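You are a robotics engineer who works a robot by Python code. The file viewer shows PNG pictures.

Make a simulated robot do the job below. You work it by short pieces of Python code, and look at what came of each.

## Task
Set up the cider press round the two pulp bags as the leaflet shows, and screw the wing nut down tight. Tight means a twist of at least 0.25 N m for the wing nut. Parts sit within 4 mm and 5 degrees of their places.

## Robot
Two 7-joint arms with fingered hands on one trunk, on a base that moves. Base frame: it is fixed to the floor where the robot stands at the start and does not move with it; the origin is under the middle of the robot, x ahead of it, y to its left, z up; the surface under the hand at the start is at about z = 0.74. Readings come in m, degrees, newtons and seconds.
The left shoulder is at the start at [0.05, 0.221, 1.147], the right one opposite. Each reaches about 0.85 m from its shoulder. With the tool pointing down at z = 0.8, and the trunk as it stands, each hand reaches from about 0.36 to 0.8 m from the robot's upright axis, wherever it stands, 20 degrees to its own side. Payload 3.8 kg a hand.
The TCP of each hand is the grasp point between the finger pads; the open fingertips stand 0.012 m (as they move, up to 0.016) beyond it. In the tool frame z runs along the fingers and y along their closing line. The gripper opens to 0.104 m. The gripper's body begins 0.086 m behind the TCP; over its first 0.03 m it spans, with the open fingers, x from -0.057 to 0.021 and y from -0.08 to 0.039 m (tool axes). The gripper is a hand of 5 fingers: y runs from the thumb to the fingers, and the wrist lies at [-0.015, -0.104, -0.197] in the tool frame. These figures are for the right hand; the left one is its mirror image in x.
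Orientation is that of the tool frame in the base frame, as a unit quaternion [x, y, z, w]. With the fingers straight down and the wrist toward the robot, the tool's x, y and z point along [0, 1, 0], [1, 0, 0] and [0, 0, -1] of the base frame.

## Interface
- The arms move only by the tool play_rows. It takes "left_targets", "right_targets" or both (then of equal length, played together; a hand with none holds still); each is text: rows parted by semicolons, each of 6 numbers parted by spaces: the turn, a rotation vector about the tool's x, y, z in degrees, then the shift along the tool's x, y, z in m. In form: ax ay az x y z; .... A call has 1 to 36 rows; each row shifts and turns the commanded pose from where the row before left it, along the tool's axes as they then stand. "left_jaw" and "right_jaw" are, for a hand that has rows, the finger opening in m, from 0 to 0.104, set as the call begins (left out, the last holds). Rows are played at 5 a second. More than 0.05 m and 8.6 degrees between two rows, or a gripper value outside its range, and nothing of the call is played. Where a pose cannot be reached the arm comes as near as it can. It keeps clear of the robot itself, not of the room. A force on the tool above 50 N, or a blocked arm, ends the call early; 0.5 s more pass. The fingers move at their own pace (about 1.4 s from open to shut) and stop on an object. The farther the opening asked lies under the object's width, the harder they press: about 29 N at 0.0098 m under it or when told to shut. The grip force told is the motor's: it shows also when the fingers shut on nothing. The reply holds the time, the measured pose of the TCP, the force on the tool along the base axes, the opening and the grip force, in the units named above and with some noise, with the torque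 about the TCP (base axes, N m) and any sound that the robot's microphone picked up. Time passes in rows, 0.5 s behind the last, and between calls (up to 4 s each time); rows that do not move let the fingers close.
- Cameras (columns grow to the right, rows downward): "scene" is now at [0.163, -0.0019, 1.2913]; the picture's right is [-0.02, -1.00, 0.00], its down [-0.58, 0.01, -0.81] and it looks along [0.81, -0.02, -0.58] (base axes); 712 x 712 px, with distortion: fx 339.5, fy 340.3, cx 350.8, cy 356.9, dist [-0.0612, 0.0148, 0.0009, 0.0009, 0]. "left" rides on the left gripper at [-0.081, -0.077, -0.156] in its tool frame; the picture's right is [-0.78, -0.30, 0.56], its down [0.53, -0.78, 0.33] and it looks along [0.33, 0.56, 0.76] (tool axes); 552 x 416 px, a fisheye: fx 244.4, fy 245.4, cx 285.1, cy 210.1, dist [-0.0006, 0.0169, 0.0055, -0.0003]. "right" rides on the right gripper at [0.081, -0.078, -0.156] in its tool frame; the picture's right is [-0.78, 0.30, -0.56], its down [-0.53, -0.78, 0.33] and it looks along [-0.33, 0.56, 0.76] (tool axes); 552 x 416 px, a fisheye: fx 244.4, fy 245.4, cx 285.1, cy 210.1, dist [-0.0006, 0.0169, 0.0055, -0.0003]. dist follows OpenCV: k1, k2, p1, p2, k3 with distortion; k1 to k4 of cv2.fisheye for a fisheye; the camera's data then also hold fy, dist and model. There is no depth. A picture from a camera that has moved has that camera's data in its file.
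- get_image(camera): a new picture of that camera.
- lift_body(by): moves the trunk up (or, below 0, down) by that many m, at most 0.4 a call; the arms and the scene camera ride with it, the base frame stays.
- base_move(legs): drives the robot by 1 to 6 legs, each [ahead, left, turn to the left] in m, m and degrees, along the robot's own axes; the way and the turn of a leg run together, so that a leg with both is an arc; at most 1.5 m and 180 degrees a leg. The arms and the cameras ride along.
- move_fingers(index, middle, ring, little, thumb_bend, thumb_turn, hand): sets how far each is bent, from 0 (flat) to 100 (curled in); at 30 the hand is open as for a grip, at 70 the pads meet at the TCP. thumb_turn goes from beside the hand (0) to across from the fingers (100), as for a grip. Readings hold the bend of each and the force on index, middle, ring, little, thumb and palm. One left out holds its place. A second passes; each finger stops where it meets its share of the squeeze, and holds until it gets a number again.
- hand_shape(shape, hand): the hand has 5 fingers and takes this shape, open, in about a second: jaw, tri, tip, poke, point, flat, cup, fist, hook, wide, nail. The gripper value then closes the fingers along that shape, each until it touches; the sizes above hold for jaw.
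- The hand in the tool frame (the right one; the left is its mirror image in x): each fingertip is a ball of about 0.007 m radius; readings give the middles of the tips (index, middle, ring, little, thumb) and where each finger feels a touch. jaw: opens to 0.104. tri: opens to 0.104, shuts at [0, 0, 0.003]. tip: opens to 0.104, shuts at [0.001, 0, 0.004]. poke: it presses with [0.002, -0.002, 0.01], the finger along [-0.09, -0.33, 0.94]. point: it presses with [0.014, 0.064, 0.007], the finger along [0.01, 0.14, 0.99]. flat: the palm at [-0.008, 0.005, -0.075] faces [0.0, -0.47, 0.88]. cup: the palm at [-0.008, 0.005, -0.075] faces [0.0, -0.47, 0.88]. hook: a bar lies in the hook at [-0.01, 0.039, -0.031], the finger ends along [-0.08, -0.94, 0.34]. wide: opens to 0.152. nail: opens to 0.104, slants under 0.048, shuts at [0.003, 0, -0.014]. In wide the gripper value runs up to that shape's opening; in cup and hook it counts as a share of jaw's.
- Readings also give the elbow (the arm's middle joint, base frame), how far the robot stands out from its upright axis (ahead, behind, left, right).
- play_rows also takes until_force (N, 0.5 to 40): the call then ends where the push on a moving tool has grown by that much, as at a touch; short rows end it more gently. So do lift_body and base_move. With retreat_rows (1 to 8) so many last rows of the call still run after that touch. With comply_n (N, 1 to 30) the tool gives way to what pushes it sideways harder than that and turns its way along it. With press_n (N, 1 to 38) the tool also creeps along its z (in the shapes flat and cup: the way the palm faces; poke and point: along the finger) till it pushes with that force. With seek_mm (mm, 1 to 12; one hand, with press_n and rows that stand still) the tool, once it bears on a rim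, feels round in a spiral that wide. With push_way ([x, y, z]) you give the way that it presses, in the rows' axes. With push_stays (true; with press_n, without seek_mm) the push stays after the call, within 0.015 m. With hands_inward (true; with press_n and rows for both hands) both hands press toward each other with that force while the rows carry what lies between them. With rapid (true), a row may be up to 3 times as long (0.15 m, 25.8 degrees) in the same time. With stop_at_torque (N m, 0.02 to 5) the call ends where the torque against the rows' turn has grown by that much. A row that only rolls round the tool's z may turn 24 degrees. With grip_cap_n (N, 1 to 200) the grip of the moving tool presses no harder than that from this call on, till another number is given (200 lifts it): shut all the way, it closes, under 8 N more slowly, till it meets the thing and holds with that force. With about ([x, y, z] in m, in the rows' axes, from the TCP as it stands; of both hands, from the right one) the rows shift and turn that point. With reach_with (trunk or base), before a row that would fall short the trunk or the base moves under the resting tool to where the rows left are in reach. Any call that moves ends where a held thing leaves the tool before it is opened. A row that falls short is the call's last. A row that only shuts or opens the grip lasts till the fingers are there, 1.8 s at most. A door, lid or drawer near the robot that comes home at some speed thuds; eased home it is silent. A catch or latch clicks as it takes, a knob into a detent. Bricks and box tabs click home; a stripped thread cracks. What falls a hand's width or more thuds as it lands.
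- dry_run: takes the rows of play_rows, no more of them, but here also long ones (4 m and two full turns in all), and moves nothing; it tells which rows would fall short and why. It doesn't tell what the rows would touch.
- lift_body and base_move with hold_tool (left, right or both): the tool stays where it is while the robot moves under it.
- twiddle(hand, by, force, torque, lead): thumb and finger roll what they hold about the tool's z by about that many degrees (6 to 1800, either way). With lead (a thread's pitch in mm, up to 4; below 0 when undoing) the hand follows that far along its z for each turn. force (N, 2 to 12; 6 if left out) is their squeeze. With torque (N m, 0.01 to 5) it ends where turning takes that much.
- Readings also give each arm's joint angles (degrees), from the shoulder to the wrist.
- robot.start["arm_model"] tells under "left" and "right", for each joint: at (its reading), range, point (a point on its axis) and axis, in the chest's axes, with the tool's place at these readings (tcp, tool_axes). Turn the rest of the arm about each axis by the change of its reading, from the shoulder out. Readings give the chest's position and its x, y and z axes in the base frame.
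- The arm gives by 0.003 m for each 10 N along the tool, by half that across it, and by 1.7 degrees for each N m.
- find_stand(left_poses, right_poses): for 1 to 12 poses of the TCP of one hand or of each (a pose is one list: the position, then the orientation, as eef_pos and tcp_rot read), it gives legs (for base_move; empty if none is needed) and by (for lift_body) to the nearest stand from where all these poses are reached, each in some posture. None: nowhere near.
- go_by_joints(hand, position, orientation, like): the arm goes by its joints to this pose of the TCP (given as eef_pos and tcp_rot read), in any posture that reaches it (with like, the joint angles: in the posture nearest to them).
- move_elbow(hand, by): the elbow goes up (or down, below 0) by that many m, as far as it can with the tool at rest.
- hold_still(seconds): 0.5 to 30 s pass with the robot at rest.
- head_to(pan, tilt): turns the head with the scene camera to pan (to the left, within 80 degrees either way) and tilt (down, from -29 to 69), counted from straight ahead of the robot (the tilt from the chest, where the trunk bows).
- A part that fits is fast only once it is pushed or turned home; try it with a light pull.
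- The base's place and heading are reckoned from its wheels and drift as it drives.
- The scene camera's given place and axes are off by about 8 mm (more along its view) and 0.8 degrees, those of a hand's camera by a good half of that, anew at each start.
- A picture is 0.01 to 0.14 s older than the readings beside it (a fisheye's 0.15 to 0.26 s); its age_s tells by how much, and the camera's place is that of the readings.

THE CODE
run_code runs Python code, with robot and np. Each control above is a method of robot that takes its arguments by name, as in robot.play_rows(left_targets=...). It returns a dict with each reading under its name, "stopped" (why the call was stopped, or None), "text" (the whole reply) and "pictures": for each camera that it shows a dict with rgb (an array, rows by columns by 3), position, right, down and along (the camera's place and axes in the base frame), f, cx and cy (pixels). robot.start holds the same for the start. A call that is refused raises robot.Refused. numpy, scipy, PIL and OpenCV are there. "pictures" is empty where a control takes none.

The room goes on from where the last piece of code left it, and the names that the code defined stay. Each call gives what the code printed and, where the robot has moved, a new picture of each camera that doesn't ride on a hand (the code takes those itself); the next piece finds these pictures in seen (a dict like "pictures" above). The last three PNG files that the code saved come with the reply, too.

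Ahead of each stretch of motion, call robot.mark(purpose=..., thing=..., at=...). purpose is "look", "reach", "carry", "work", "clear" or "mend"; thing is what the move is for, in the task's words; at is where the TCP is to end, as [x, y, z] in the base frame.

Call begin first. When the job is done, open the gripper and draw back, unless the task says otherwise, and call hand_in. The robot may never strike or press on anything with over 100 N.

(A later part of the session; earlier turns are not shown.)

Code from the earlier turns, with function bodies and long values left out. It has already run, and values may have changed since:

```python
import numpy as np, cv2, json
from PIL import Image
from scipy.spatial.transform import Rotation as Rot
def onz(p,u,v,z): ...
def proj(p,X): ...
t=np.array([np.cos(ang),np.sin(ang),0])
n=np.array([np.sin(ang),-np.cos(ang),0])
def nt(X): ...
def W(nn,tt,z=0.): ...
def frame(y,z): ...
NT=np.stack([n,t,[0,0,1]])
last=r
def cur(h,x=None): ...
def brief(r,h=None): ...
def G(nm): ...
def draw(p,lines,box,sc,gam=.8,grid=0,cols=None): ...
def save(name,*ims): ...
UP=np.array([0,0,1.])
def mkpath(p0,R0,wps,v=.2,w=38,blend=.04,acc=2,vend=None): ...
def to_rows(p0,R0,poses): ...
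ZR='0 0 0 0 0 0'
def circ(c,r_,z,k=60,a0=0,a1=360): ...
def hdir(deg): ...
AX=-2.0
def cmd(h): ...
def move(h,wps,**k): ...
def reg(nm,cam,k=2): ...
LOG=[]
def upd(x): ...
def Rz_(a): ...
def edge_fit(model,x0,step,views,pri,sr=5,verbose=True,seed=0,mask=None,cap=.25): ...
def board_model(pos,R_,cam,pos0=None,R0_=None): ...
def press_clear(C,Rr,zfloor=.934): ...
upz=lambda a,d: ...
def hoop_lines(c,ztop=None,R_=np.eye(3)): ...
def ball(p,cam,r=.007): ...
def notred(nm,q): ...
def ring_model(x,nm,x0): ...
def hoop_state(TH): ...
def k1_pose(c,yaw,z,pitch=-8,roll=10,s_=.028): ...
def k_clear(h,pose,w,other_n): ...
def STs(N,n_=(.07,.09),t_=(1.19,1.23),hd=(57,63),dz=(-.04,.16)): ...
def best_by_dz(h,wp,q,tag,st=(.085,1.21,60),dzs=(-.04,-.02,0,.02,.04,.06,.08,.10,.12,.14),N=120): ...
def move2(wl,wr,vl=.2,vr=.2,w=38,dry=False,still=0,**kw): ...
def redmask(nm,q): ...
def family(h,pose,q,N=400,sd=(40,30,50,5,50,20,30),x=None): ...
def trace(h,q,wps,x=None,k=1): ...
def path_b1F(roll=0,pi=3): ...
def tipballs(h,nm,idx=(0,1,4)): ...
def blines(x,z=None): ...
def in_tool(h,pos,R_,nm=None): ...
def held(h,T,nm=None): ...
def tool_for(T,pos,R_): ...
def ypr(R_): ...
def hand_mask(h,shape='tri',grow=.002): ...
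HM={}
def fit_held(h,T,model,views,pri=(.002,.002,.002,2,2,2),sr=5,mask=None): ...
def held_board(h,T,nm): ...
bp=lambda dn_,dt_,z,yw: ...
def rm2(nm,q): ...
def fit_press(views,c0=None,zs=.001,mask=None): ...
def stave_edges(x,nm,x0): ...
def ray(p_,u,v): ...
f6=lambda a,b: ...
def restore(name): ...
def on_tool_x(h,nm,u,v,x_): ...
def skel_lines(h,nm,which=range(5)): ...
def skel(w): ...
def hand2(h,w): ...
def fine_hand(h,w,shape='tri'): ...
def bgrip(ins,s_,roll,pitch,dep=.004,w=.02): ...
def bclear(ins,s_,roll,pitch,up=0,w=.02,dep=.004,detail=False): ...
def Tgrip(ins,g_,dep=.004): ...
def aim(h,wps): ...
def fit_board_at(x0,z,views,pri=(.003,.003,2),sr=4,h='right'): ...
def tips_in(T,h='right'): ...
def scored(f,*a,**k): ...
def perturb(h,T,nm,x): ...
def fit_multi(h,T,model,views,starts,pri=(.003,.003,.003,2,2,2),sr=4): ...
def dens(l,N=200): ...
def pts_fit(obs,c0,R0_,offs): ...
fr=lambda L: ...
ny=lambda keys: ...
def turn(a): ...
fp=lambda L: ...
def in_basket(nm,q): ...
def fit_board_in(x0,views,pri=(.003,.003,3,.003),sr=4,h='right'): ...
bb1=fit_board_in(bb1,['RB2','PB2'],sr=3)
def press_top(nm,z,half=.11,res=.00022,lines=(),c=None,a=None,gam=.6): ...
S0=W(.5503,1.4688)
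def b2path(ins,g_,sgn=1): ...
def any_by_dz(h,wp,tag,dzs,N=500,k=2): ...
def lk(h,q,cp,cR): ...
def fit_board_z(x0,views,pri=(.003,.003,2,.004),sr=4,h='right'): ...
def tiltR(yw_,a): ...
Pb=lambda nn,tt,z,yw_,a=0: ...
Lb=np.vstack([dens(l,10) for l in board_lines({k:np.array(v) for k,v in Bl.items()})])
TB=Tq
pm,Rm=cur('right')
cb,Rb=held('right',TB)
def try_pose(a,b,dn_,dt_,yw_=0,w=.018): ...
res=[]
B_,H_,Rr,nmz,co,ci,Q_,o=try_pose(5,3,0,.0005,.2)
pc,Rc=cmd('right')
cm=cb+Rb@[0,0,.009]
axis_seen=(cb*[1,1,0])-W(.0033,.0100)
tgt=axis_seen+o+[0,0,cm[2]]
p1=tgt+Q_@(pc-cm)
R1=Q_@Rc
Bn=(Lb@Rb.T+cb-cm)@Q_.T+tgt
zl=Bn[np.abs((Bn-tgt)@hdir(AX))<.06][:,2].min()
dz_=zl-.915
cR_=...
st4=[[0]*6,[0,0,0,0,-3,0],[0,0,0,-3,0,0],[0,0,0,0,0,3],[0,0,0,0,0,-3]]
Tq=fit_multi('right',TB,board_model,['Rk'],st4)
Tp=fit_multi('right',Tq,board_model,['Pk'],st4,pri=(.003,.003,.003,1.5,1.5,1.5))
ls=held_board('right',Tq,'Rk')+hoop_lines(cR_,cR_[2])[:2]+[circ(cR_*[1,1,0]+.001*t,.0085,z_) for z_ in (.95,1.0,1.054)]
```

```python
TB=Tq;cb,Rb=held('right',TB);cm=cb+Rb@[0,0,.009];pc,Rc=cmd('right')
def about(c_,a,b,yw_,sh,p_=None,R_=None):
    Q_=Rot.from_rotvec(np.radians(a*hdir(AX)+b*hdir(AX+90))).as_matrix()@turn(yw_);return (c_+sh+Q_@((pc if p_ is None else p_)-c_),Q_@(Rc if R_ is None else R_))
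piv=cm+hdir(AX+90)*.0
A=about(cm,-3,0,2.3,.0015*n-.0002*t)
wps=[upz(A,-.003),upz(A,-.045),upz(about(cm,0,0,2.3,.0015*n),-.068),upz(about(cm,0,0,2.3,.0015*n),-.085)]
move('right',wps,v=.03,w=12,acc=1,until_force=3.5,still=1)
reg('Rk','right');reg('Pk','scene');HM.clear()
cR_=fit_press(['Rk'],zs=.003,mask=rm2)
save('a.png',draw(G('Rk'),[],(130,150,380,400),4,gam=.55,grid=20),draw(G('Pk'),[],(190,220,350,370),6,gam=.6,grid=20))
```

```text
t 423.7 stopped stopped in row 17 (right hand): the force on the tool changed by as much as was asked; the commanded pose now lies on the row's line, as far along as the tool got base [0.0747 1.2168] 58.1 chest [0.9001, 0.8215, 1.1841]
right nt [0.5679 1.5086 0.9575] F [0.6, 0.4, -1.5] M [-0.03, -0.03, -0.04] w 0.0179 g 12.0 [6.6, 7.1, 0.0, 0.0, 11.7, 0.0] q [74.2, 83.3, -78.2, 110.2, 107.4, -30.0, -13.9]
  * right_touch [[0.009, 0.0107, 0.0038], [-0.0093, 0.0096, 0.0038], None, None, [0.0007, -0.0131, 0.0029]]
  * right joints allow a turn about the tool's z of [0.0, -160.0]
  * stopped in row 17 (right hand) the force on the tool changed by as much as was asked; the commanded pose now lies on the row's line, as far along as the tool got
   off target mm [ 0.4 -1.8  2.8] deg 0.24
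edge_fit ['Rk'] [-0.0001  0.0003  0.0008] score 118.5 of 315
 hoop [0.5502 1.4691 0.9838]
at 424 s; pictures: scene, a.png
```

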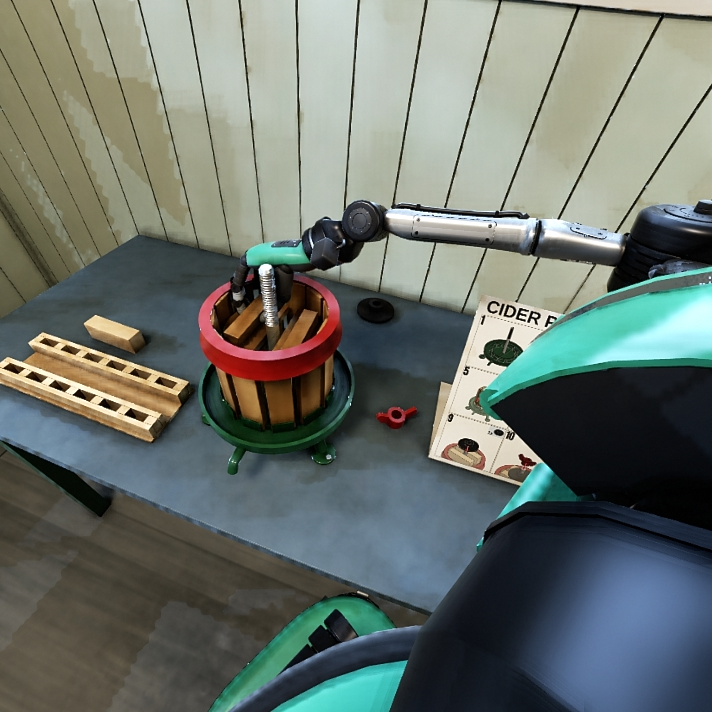

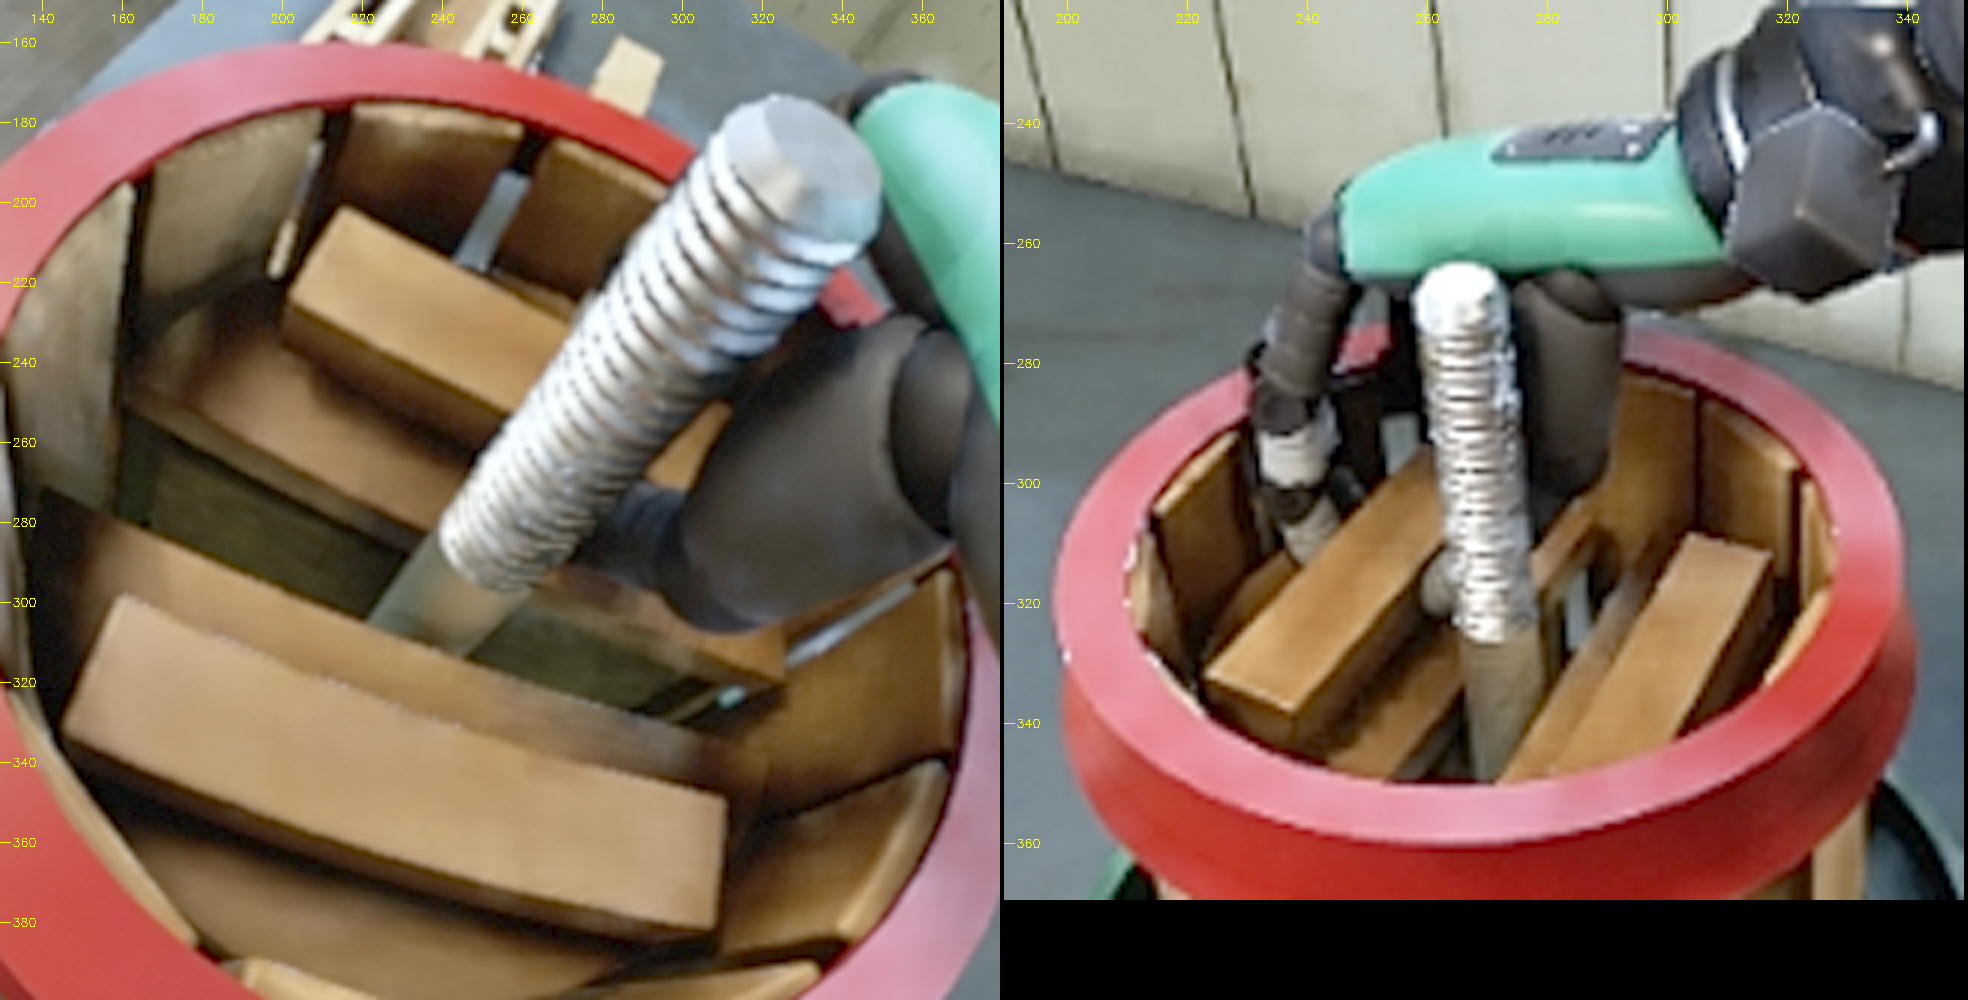

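```python
Tq=fit_multi('right',TB,board_model,['Rk'],st4,pri=(.002,.002,.002,2,2,2))
print('spindle top in Rk',nt(onz(G('Rk'),130+812/4-.5,150+152/4-.5,1.054)).round(4))
b1chk=fit_board_in(bb1,['Rk'],sr=4)
ls=held_board('right',Tq,'Rk')+blines(b1chk,b1chk[3])
save('ov1.png',draw(G('Rk'),ls,(130,150,380,400),4,gam=.6),draw(G('Pk'),held_board('right',Tq,'Pk'),(190,220,350,370),6,grid=20))
```

```text
['Rk'] 0.332 222 [0.5497 1.4718 0.9143] (86.8, array([ 0.013, -0.208]))
['Rk'] 0.329 221 [0.5496 1.4715 0.915 ] (86.6, array([ 0.  , -0.18]))
['Rk'] 0.329 223 [0.5495 1.472  0.914 ] (86.7, array([ 0.008, -0.211]))
spindle top in Rk [0.5493 1.4698 1.054 ]
edge_fit ['Rk'] [  0.5476   1.4695 -89.2666   0.9163] score 104.3 of 287
at 424 s; pictures: ov1.png
```

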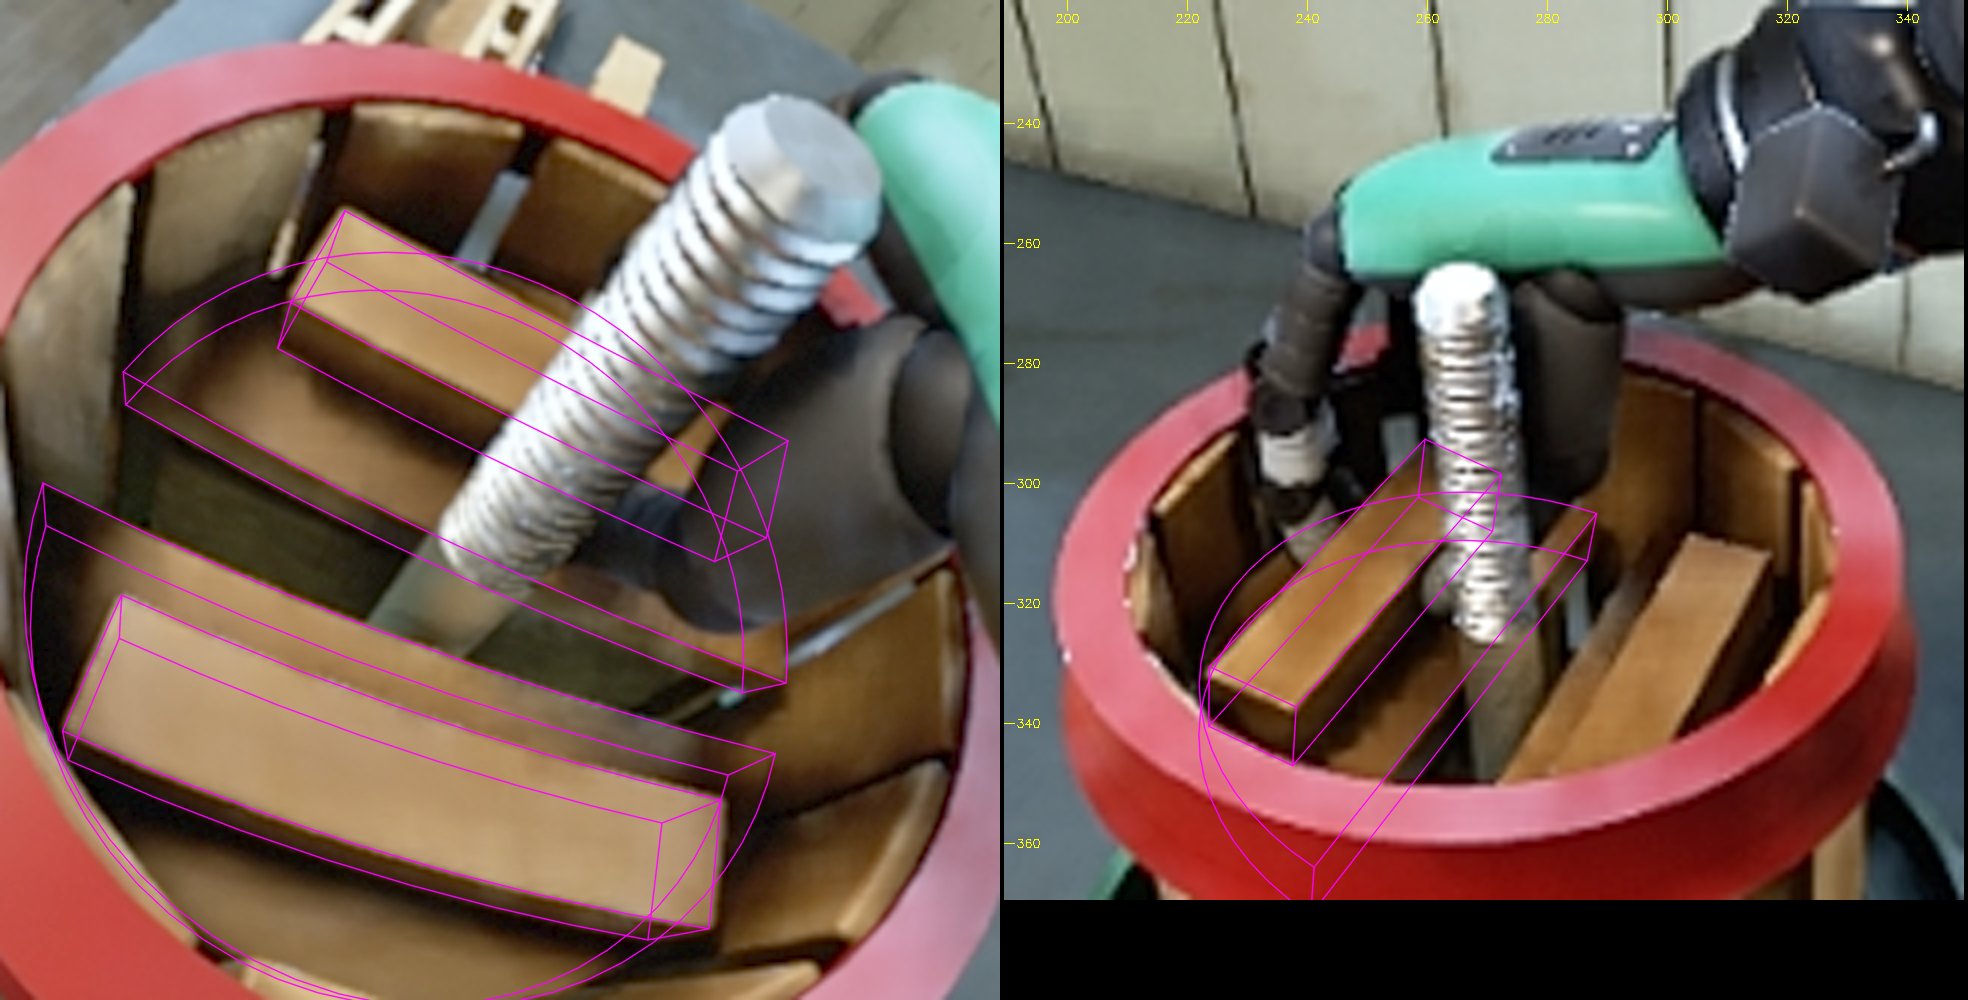

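```python
robot.mark(purpose='clear',thing='half-board 2',at=[float(v) for v in W(.585,1.51,1.08)])
pc,Rc=cmd('right')
ps=[(pc,Rc)]*2+mkpath(pc,Rc,[(pc+.012*UP,Rc),(pc+.04*UP+.002*n,Rc),(pc+.125*UP+.02*n,Rc)],[.03,.08,.15],acc=1)
upd(robot.play_rows(right_targets=';'.join(to_rows(pc,Rc,ps)+[ZR]),right_jaw=.027));brief(last,'right')
reg('RB5','right');reg('PB5','scene');HM.clear()
cR_=fit_press(['RB5'],zs=.003,mask=rm2);cP_=fit_press(['PB5'],zs=.001,mask=rm2)
bb1=fit_board_in(bb1,['RB5'],sr=4);bb2=fit_board_in([.5497,1.4712,87,.9165],['RB5'],sr=5);bb2=fit_board_in(bb2,['RB5'],sr=3)
bb1p=fit_board_in(bb1,['PB5'],sr=3,pri=(.003,.003,3,.0005));bb2p=fit_board_in(bb2,['PB5'],sr=3,pri=(.003,.003,3,.0005))
ls=blines(bb1,bb1[3])+blines(bb2,bb2[3])+[circ(S0,.0085,z_) for z_ in (.95,1.054)]+hoop_lines(S0,.983)[:2]
save('ov1.png',draw(G('RB5'),ls,(110,200,330,416),4,gam=.6),draw(G('PB5'),ls,(190,250,350,370),6,gam=.6))
```

```text
t 427.0 stopped None base [0.0747 1.2168] 58.1 chest [0.9001, 0.8214, 1.1841]
right nt [0.5879 1.5071 1.0835] F [-0.5, 1.0, 0.4] M [-0.01, 0.0, -0.03] w 0.0273 g 0.0 [0.0, 0.1, 0.1, 0.0, 0.1, 0.1] q [83.2, 82.9, -66.8, 106.9, 110.4, -48.9, -8.1]
  * right joints allow a turn about the tool's z of [180.0, -150.0]
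edge_fit ['RB5'] [0.0012 0.0014 0.0049] score 101.8 of 276
 hoop [0.5515 1.4702 0.9879]
edge_fit ['PB5'] [-0.0008  0.0005 -0.0003] score 83.1 of 214
 hoop [0.5495 1.4693 0.9827]
edge_fit ['RB5'] [  0.5488   1.4707 -89.0896   0.9176] score 82.6 of 216
edge_fit ['RB5'] [ 0.549   1.4703 81.691   0.916 ] score 60.6 of 185
edge_fit ['RB5'] [ 0.5489  1.4696 81.5977  0.917 ] score 63.4 of 186
edge_fit ['PB5'] [  0.5466   1.4691 -89.7522   0.9175] score 17.5 of 46
edge_fit ['PB5'] [ 0.5471  1.4679 80.6492  0.9169] score 35.1 of 98
at 427 s; pictures: scene, ov1.png
```

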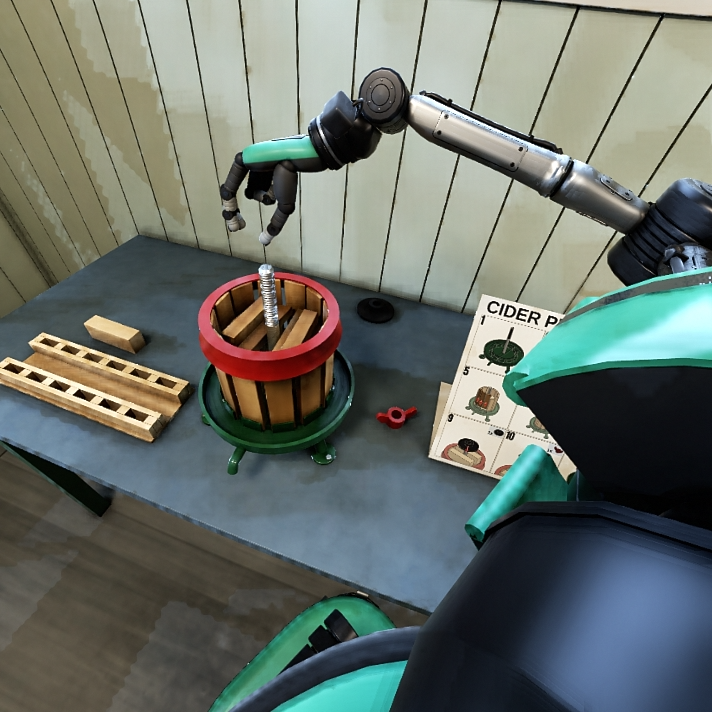

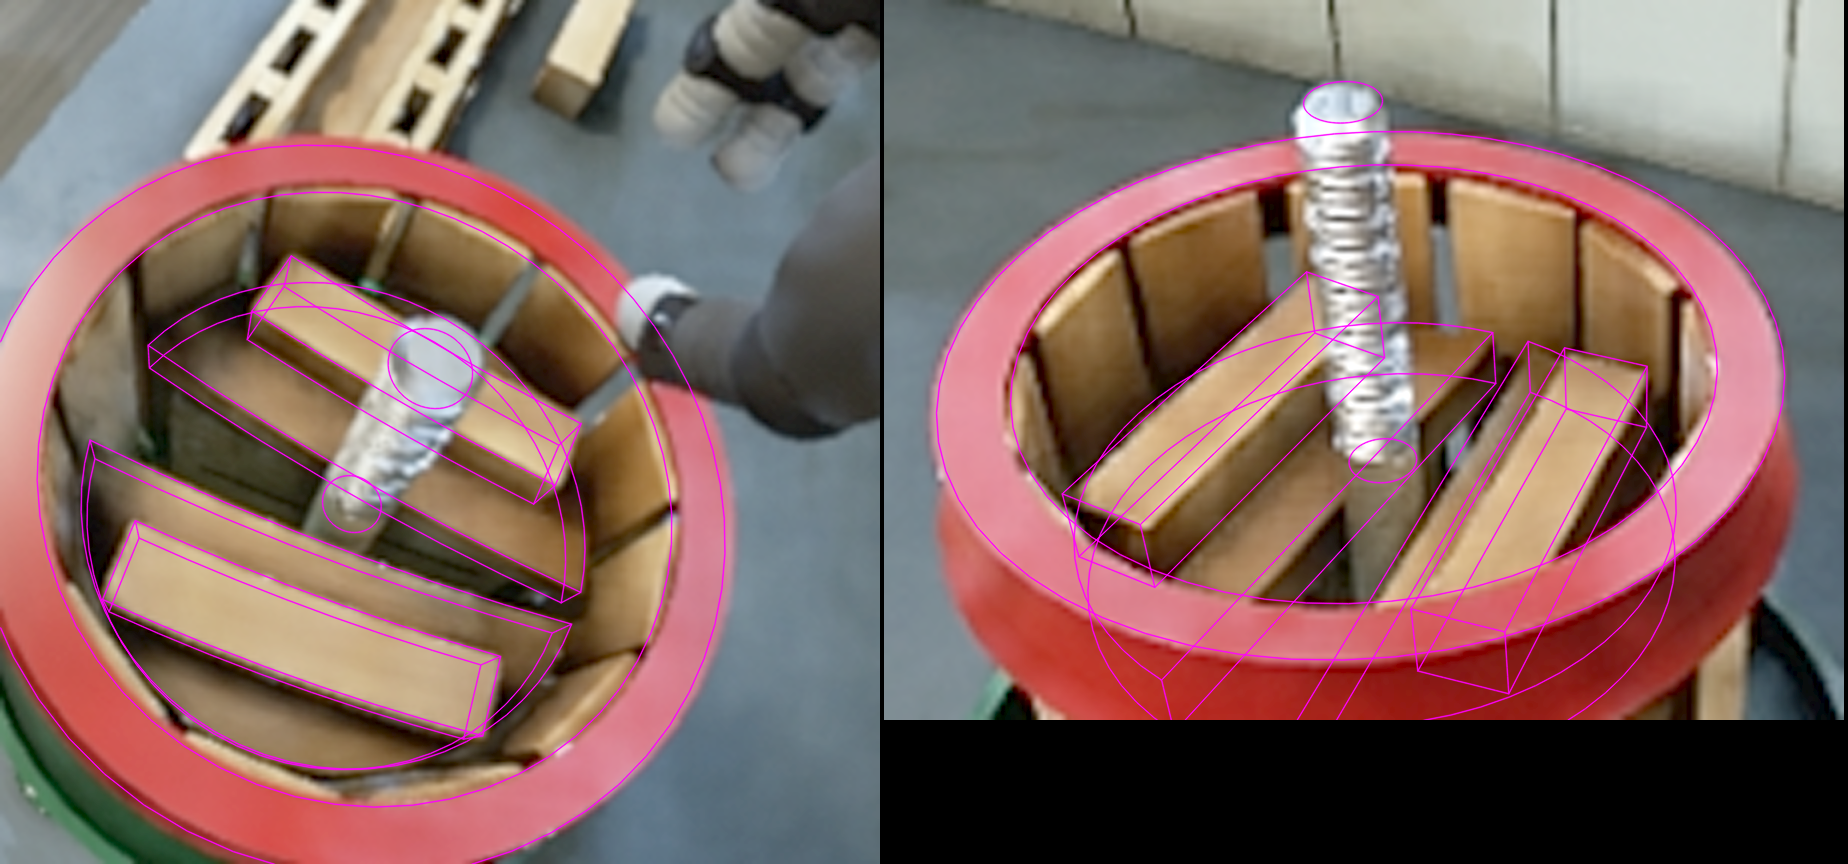

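View /workdir/runs/start0/ov1.png

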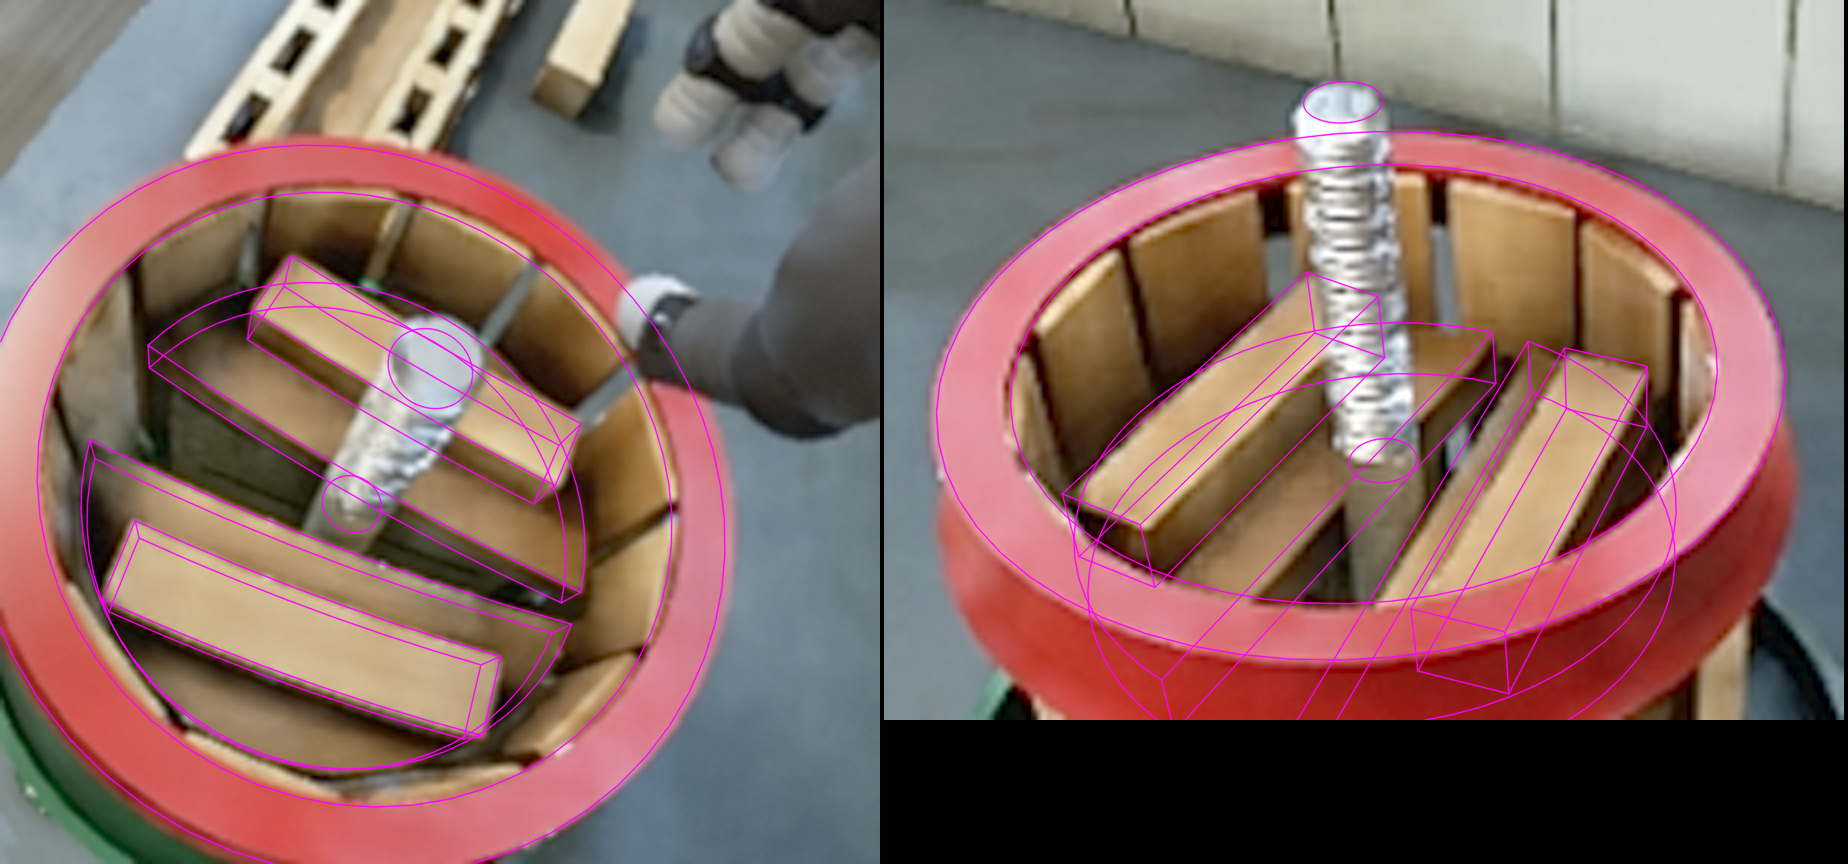

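```python
x_=[r_ for r_ in LOG if abs(r_['time_s']-423.7)<.06][-1];p_,R_=cur('right',x_)
for w_ in (.018,.027):
    C,Rr,nmz=hand2('right',w_);a,b,_=press_clear(C@R_.T+p_-W(.5500,1.4678),Rr);print('as it was',w_,a.min().round(4),nmz[a.argmin()],b.min().round(4),nmz[b.argmin()])
print('hand axes',(NT@R_).round(2).T)
def hand_tip(w):
    d=(w-.018)/2;sk=skel(w);sk[0]=[([.001,w/2+.0068,.004],.007),([.003,.0245+d*.9,-.008],.0072),([.008,.031+d*.6,-.033],.0085),([.0135,.026,-.080],.0095)]
    sk[1]=[([-.010,-.003,-.058],.007),([-.010,-.003,-.040],.0072),([-.010,.022,-.030],.0085),([-.009,.032,-.077],.0095)]
    S=[];nz=[]
    for nm_,ch in zip(('idx','mid','ring','lit','th'),sk):
        for j,((a,ra),(b,rb)) in enumerate(zip(ch[:-1],ch[1:])):
            for u in np.arange(4)/4: S.append((np.array(a)*(1-u)+np.array(b)*u,ra*(1-u)+rb*u));nz.append(nm_+str(j))
    C,Rr,nmz=hand2('right',w);k=nmz.index('palm');return np.vstack([[c for c,_ in S],C[k:]]),np.r_[[r_ for _,r_ in S],Rr[k:]],nz+nmz[k:]
for tag,hm_ in (('tri',lambda w:hand2('right',w)),('tip',hand_tip)):
    res=[]
    for s_ in (-.025,-.02,-.015,-.01,0,.01,.014,.018,.022,.026):
        for ro in (-25,-15,-10,-5,0,5,10,15,20):
            for pi in range(-3,22,3):
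                p_,R_=bgrip('t',s_,ro,pi,dep=.001 if tag=='tri' else .003);v=[]
                for w_ in (.021,.031):
                    C,Rr,nmz=hm_(w_);Xb=C@R_.T+p_;a,b,_=press_clear(Xb+[0,0,.917],Rr);v+=[a.min(),b.min()]
                    if w_==.021: fl_=(Xb[:,2]-.0186-Rr).min()-.002;who=(nmz[a.argmin()],nmz[b.argmin()])
                res.append((min(min(v),fl_+.002),s_,ro,pi,np.round(np.array(v+[fl_])*1e3,1).tolist(),who))
    res.sort(reverse=True);print(tag)
    for r_ in res[:6]: print('  ',*r_[1:])
```

```text
as it was 0.018 -0.001 mid1 0.0043 th1
as it was 0.027 -0.0026 mid1 0.0035 th1
hand axes [[-0.98 -0.01  0.21]
 [ 0.05  0.96  0.28]
 [-0.2   0.28 -0.94]]
tri
   0.018 5 21 [-2.6, -3.2, -4.2, -3.2, -2.6] ('mid1', 'palm')
   0.01 10 21 [-1.4, -4.3, -4.1, -4.8, -3.3] ('mid1', 'th1')
   0.014 10 21 [-2.8, -0.4, -5.2, -0.8, -3.3] ('mid1', 'th1')
   -0.015 -25 21 [-2.8, -5.3, -5.3, -5.3, -4.2] ('idx2', 'palm')
   0.01 15 21 [-3.0, -2.7, -5.5, -3.7, -3.8] ('mid1', 'th1')
   0.018 5 18 [-4.2, -3.7, -5.5, -3.7, -0.8] ('mid1', 'palm')
tip
   0.022 5 15 [1.2, 0.1, -0.5, 0.1, -1.0] ('lit2', 'palm')
   0.022 5 18 [0.5, 0.3, 0.4, 0.3, -2.8] ('lit2', 'palm')
   0.026 5 18 [0.2, 4.2, -0.9, 4.2, -2.8] ('lit2', 'palm')
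   0.022 5 12 [1.9, 1.0, -1.4, 1.0, 0.8] ('lit2', 'palm')
   0.014 10 18 [-1.6, 0.2, -1.6, -0.4, -3.5] ('lit2', 'th1')
   0.026 5 15 [1.1, 4.1, -1.8, 4.1, -1.0] ('lit2', 'palm')
at 427 s; pictures: none, as the robot has not moved
```

```python
robot.mark(purpose='mend',thing='half-board 2',at=[float(v) for v in S0+hdir(81.5)*.0444+hdir(-8.5)*.022+[0,0,.953]])
upd(robot.hand_shape(shape='tip',hand='right'))
b2pos=W(.5487,1.4693,.917);b2yaw=81.3
GP=(.021,6,12)
def Ttip(g_,dep=.004):
    s_,roll,pitch=g_;R0=frame([1,0,0],[0,0,-1]);R_=R0@Rot.from_euler('y',roll,degrees=True).as_matrix()@Rot.from_euler('x',-pitch,degrees=True).as_matrix()
    T_=np.array([[.001,.0178,.004],[0,-.0182,.003]])@R_.T;p_=np.array([.0444,0,0])-R0[:,0]*s_-T_.mean(0)*[1,1,0]+[0,0,.0397-dep-T_[:,2].max()];return (-R_.T@p_,R_.T)
g3=tool_for(Ttip(GP),b2pos,Rz_(b2yaw))
move('right',[upz(g3,.095)],jaw=.032,v=.08,w=20,acc=1,still=3)
print(last['right_fingertips'])
reg('Rk','right');reg('Pk','scene')
pt,Rt=cur('right');C,Rr,nmz=hand_tip(last['right_gripper_width']);idx=[i for i in range(60) if i%4==0]
ls=[ball(pt+Rt@C[i],G('Pk')['position'],Rr[i]) for i in idx]
save('a.png',draw(G('Pk'),ls,(190,150,340,300),6,gam=.6),draw(G('Pk'),[],(190,150,340,300),6,gam=.6))
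```

```text
t 430.0 stopped None base [0.0747 1.2168] 58.1 chest [0.9001, 0.8214, 1.1841]
right nt [0.5777 1.5107 1.0481] F [0.1, 0.8, -0.1] M [-0.03, -0.03, 0.01] w 0.0286 g 0.1 [0.1, 0.1, 0.0, 0.0, 0.0, 0.0] q [82.6, 82.5, -69.2, 115.3, 87.3, -48.4, 13.6]
  * left_mean force [0.23, -0.1, 0.15]
  * right_mean force [-0.03, 0.13, -0.07]
  * right joints allow a turn about the tool's z of [160.0, -170.0]
   off target mm [0.8 1.4 0.3] deg 0.22
[[0.0002, 0.0214, 0.0041], [-0.0091, -0.0042, -0.0484], [-0.024, -0.007, -0.0551], [-0.0359, -0.0073, -0.0628], [0.0003, -0.0212, 0.0024]]
at 430 s; pictures: scene, a.png
```

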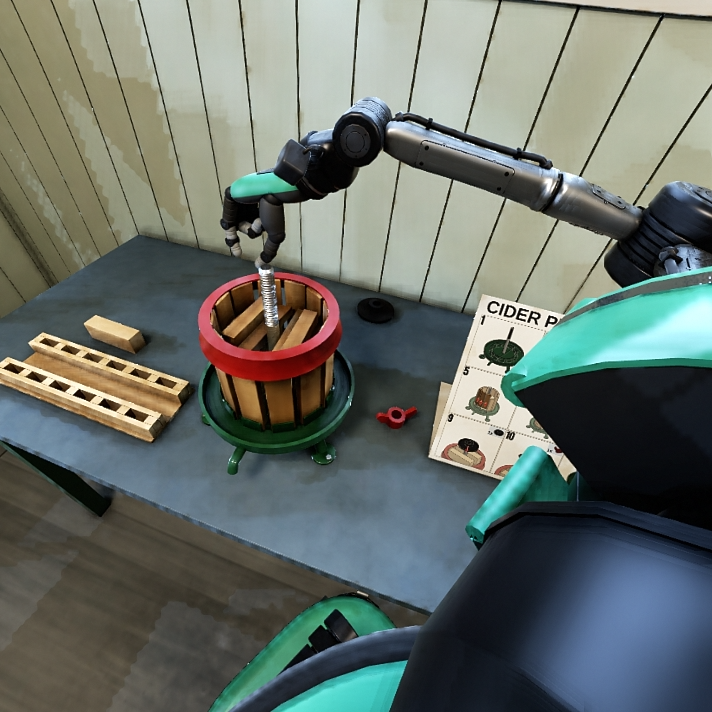

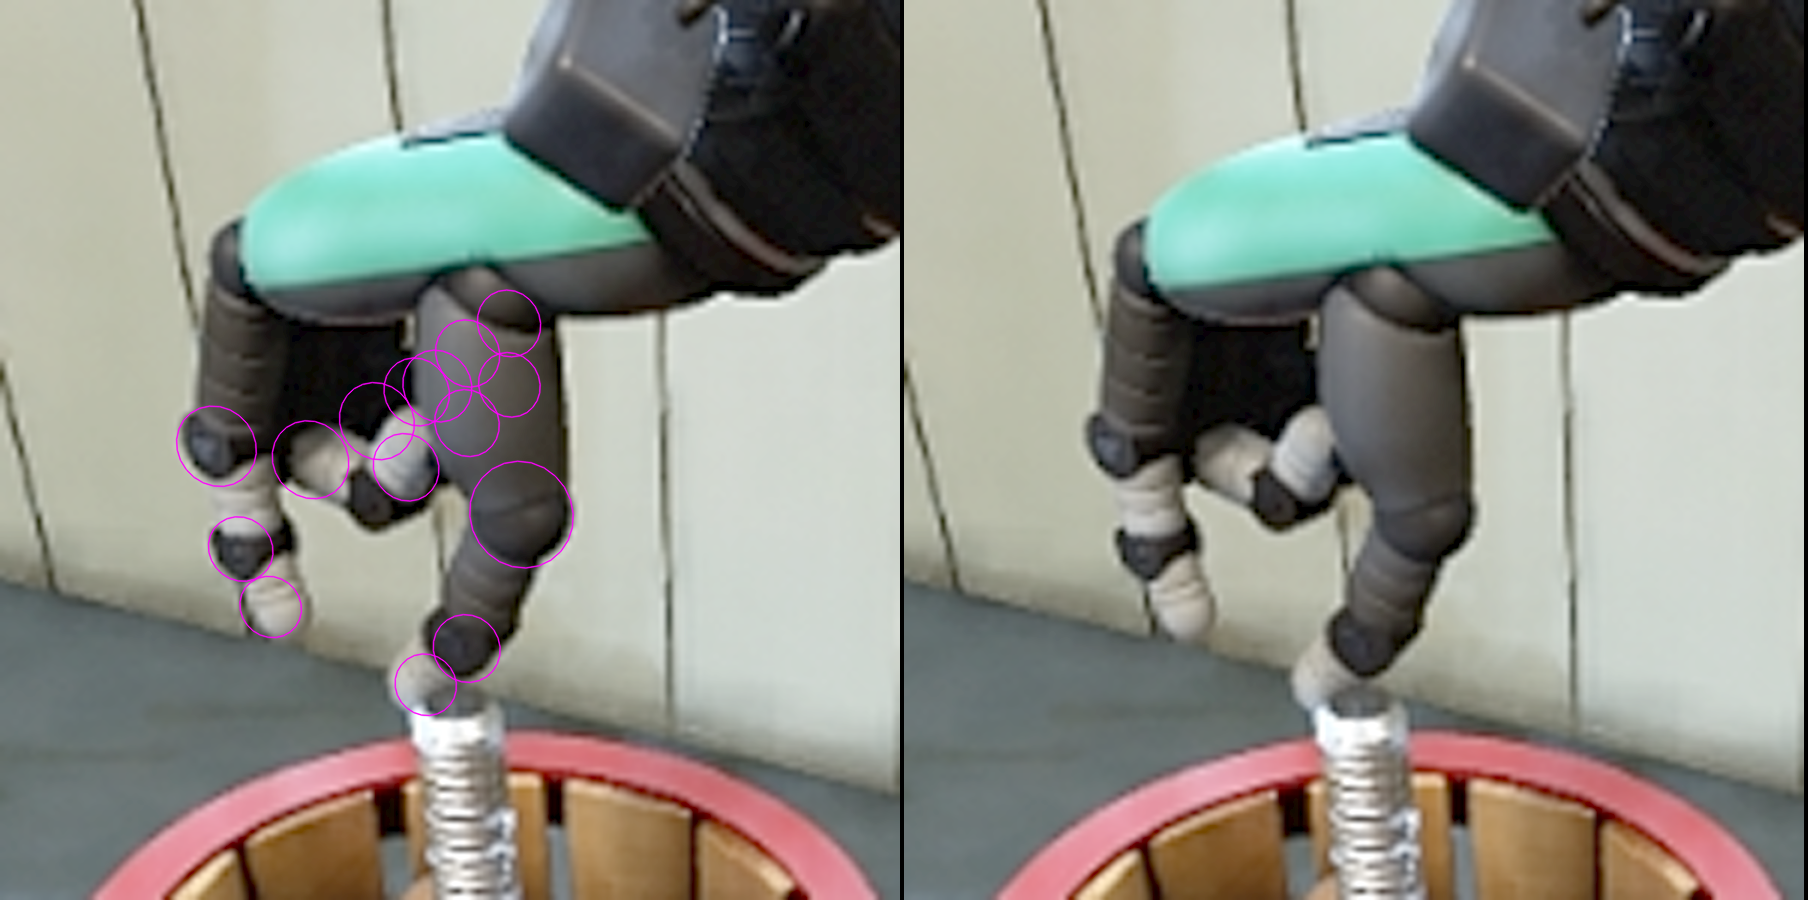

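```python
_h2=hand2
def fine_hand(h,w,shape='tri'):
    if last.get(h+'_shape')=='tip': C,Rr,_=hand_tip(w);return C*[1 if h=='right' else -1,1,1],Rr
    return hand2(h,w)[:2]
def spin_mask(nm,q):
    p_=G(nm);zs=np.linspace(.93,1.056,20);P_=S0*[1,1,0]+zs[:,None]*UP;uv=proj(p_,P_);r_=.0125/np.linalg.norm(P_-p_['position'],axis=1)*p_['f']
    return (np.linalg.norm(uv-q,axis=1)>r_).all()
def fit_board_in(x0,views,pri=(.003,.003,3,.003),sr=4,h='right',sm=True):
    HM.clear();hm=hand_mask(h)
    return edge_fit(lambda x,nm,x0:board_model(W(x[0],x[1],x[3]),Rz_(x[2]),G(nm)['position'],W(x0[0],x0[1],x0[3]),Rz_(x0[2])),x0,[.001,.001,1,.001],views,pri,sr,mask=lambda nm,q:hm(nm,q) and in_basket(nm,q) and (not sm or spin_mask(nm,q)))
bq=fit_board_in([.5487,1.4693,81.3,.917],['Rk'],sr=5);bq=fit_board_in(bq,['Rk'],sr=3)
g3=tool_for(Ttip(GP),W(bq[0],bq[1],bq[3]),Rz_(bq[2]))
move('right',aim('right',[upz(g3,.022)]),jaw=.034,v=.07,acc=1,still=1)
reg('Rk','right')
bq=fit_board_in(bq,['Rk'],sr=5);bq=fit_board_in(bq,['Rk'],sr=3);bq1=fit_board_in(bb1,['Rk'],sr=5);bq1=fit_board_in(bq1,['Rk'],sr=3)
T_=in_tool('right',W(bq[0],bq[1],bq[3]),Rz_(bq[2]));print(tips_in(T_))
Image.fromarray(draw(G('Rk'),blines(bq,bq[3])+blines(bq1,bq1[3])+tipballs('right','Rk',(0,4)),(120,150,380,410),4,gam=.6)).save('b.png')
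```

```text
edge_fit ['Rk'] [ 0.5474  1.4688 81.6452  0.9159] score 53.8 of 146
edge_fit ['Rk'] [ 0.5477  1.4696 82.0053  0.9145] score 54.0 of 145
t 431.9 stopped None base [0.0748 1.2167] 58.1 chest [0.9001, 0.8192, 1.1845]
right nt [0.5775 1.5085 0.9726] F [2.4, -3.2, 2.0] M [0.24, 0.25, 0.24] w 0.0336 g 0.1 [0.0, 0.0, 0.0, 0.0, 4.6, 0.0] q [74.4, 82.9, -73.6, 115.3, 81.9, -37.1, 12.9]
  * right_touch [None, None, None, None, [0.0208, -0.0269, -0.0762]]
  * right joints allow a turn about the tool's z of [150.0, -180.0]
   off target mm [ 2.3 -0.3  1.1] deg 0.61
edge_fit ['Rk'] [ 0.5478  1.4682 81.9045  0.9169] score 64.7 of 186
edge_fit ['Rk'] [ 0.5478  1.4682 81.9045  0.9169] score 65.9 of 188
edge_fit ['Rk'] [  0.5463   1.4692 -88.9151   0.9171] score 122.6 of 330
edge_fit ['Rk'] [  0.5474   1.4692 -89.2549   0.9161] score 102.1 of 271
[[ 0.0688 -0.0236  0.0575]
 [ 0.0305 -0.0375  0.0995]
 [ 0.0209 -0.0236  0.0477]]
at 432 s; pictures: scene, b.png
```

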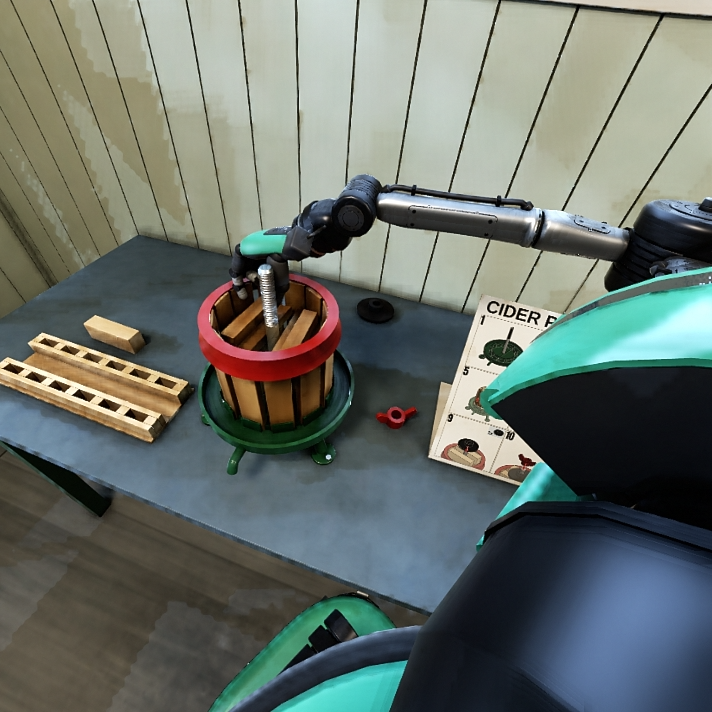

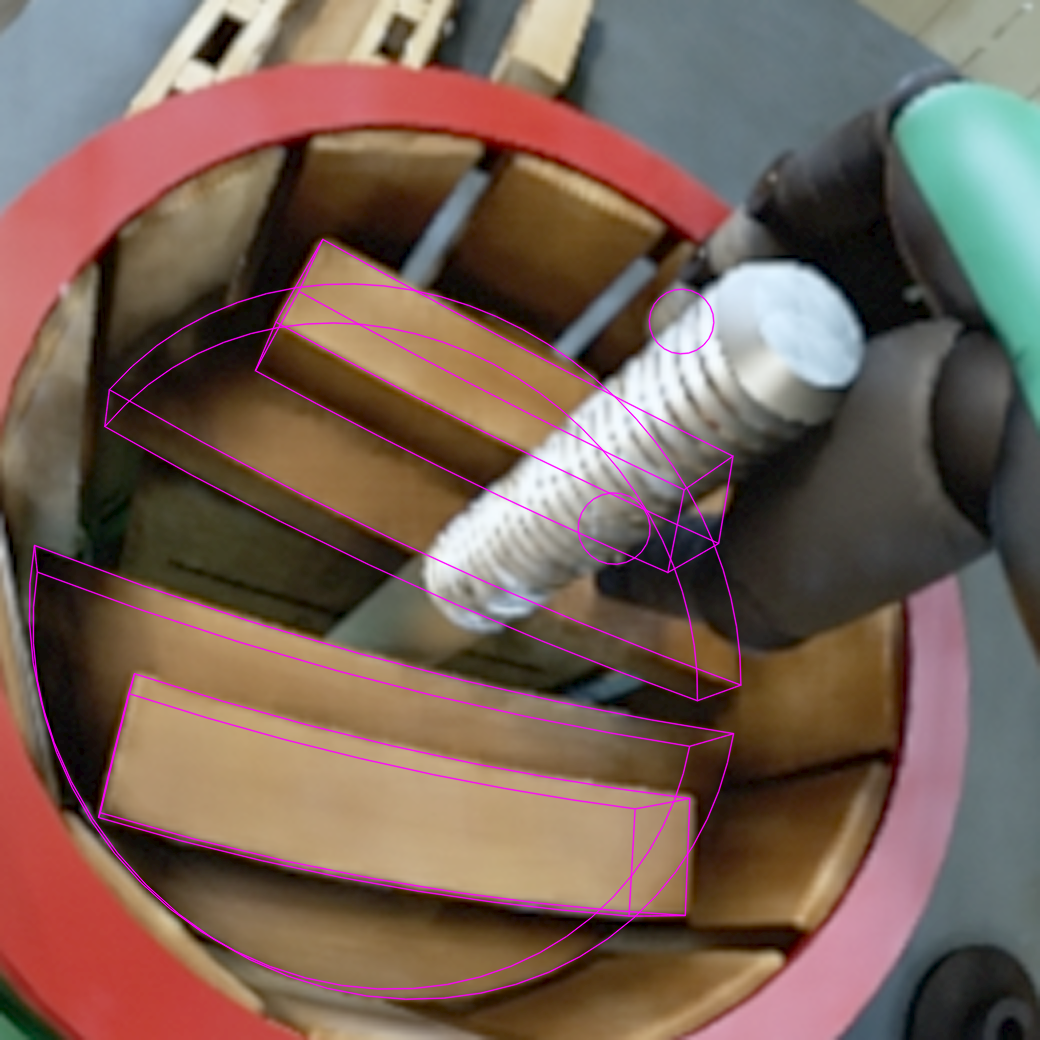

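```python
GP=(.0245,7.5,13)
g3=tool_for(Ttip(GP,.0025),W(.5478,1.4686,.9168),Rz_(82.2));offm=W(.0005,.0006,.0005)
g3c=(g3[0]-offm,g3[1]);pc,Rc=cmd('right');print(NT@(g3c[0]-pc),np.degrees(Rot.from_matrix(g3c[1]@Rc.T).magnitude()))
move('right',[((g3c[0]*[1,1,0]+[0,0,pc[2]]),g3c[1])],jaw=.031,v=.03,w=10,acc=1,quiet=True);brief(last,'right')
move('right',[g3c],v=.02,acc=1,until_force=3.5,still=1)
reg('Rk','right')
bq=fit_board_in(bq,['Rk'],sr=5);bq=fit_board_in(bq,['Rk'],sr=3);bq1=fit_board_in(bb1,['Rk'],sr=5);bq1=fit_board_in(bq1,['Rk'],sr=3)
T_=in_tool('right',W(bq[0],bq[1],bq[3]),Rz_(bq[2]));print(tips_in(T_))
Image.fromarray(draw(G('Rk'),blines(bq,bq[3])+blines(bq1,bq1[3])+tipballs('right','Rk',(0,4)),(120,150,380,410),4,gam=.6)).save('b.png')
```

```text
[ 0.0037 -0.0009 -0.0182] 1.9317747378617822
t 432.8 stopped None base [0.0746 1.2169] 58.1 chest [0.9003, 0.8196, 1.1835]
right nt [0.5792 1.5086 0.9716] F [-0.3, -0.3, 0.2] M [-0.01, 0.0, 0.01] w 0.0308 g 0.0 [0.0, 0.1, 0.0, 0.0, 0.1, 0.1] q [73.9, 83.5, -73.6, 114.7, 84.3, -35.5, 10.9]
  * right joints allow a turn about the tool's z of [150.0, -180.0]
t 434.5 stopped None base [0.0747 1.2168] 58.1 chest [0.9, 0.8195, 1.1835]
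right nt [0.58   1.5089 0.9533] F [-0.4, -0.9, 1.6] M [-0.07, -0.08, 0.02] w 0.0308 g 0.1 [0.1, 0.0, 2.5, 0.0, 0.0, 0.1] q [72.0, 83.0, -74.6, 114.2, 82.2, -33.0, 11.6]
  * right_touch [None, None, [-0.0332, 0.0259, -0.028], None, None]
  * right joints allow a turn about the tool's z of [160.0, 0.0]
   off target mm [1.6 1.  0. ] deg 0.38
edge_fit ['Rk'] [ 0.5496  1.4683 82.1027  0.9162] score 63.5 of 184
edge_fit ['Rk'] [ 0.5495  1.4682 82.2408  0.9166] score 62.1 of 179
edge_fit ['Rk'] [  0.5485   1.4692 -89.1622   0.9166] score 133.3 of 359
edge_fit ['Rk'] [  0.5488   1.4698 -89.1454   0.9154] score 122.6 of 325
[[ 0.0667 -0.025   0.0377]
 [ 0.03   -0.039   0.08  ]
 [ 0.0212 -0.0242  0.0289]]
at 435 s; pictures: scene, b.png
```

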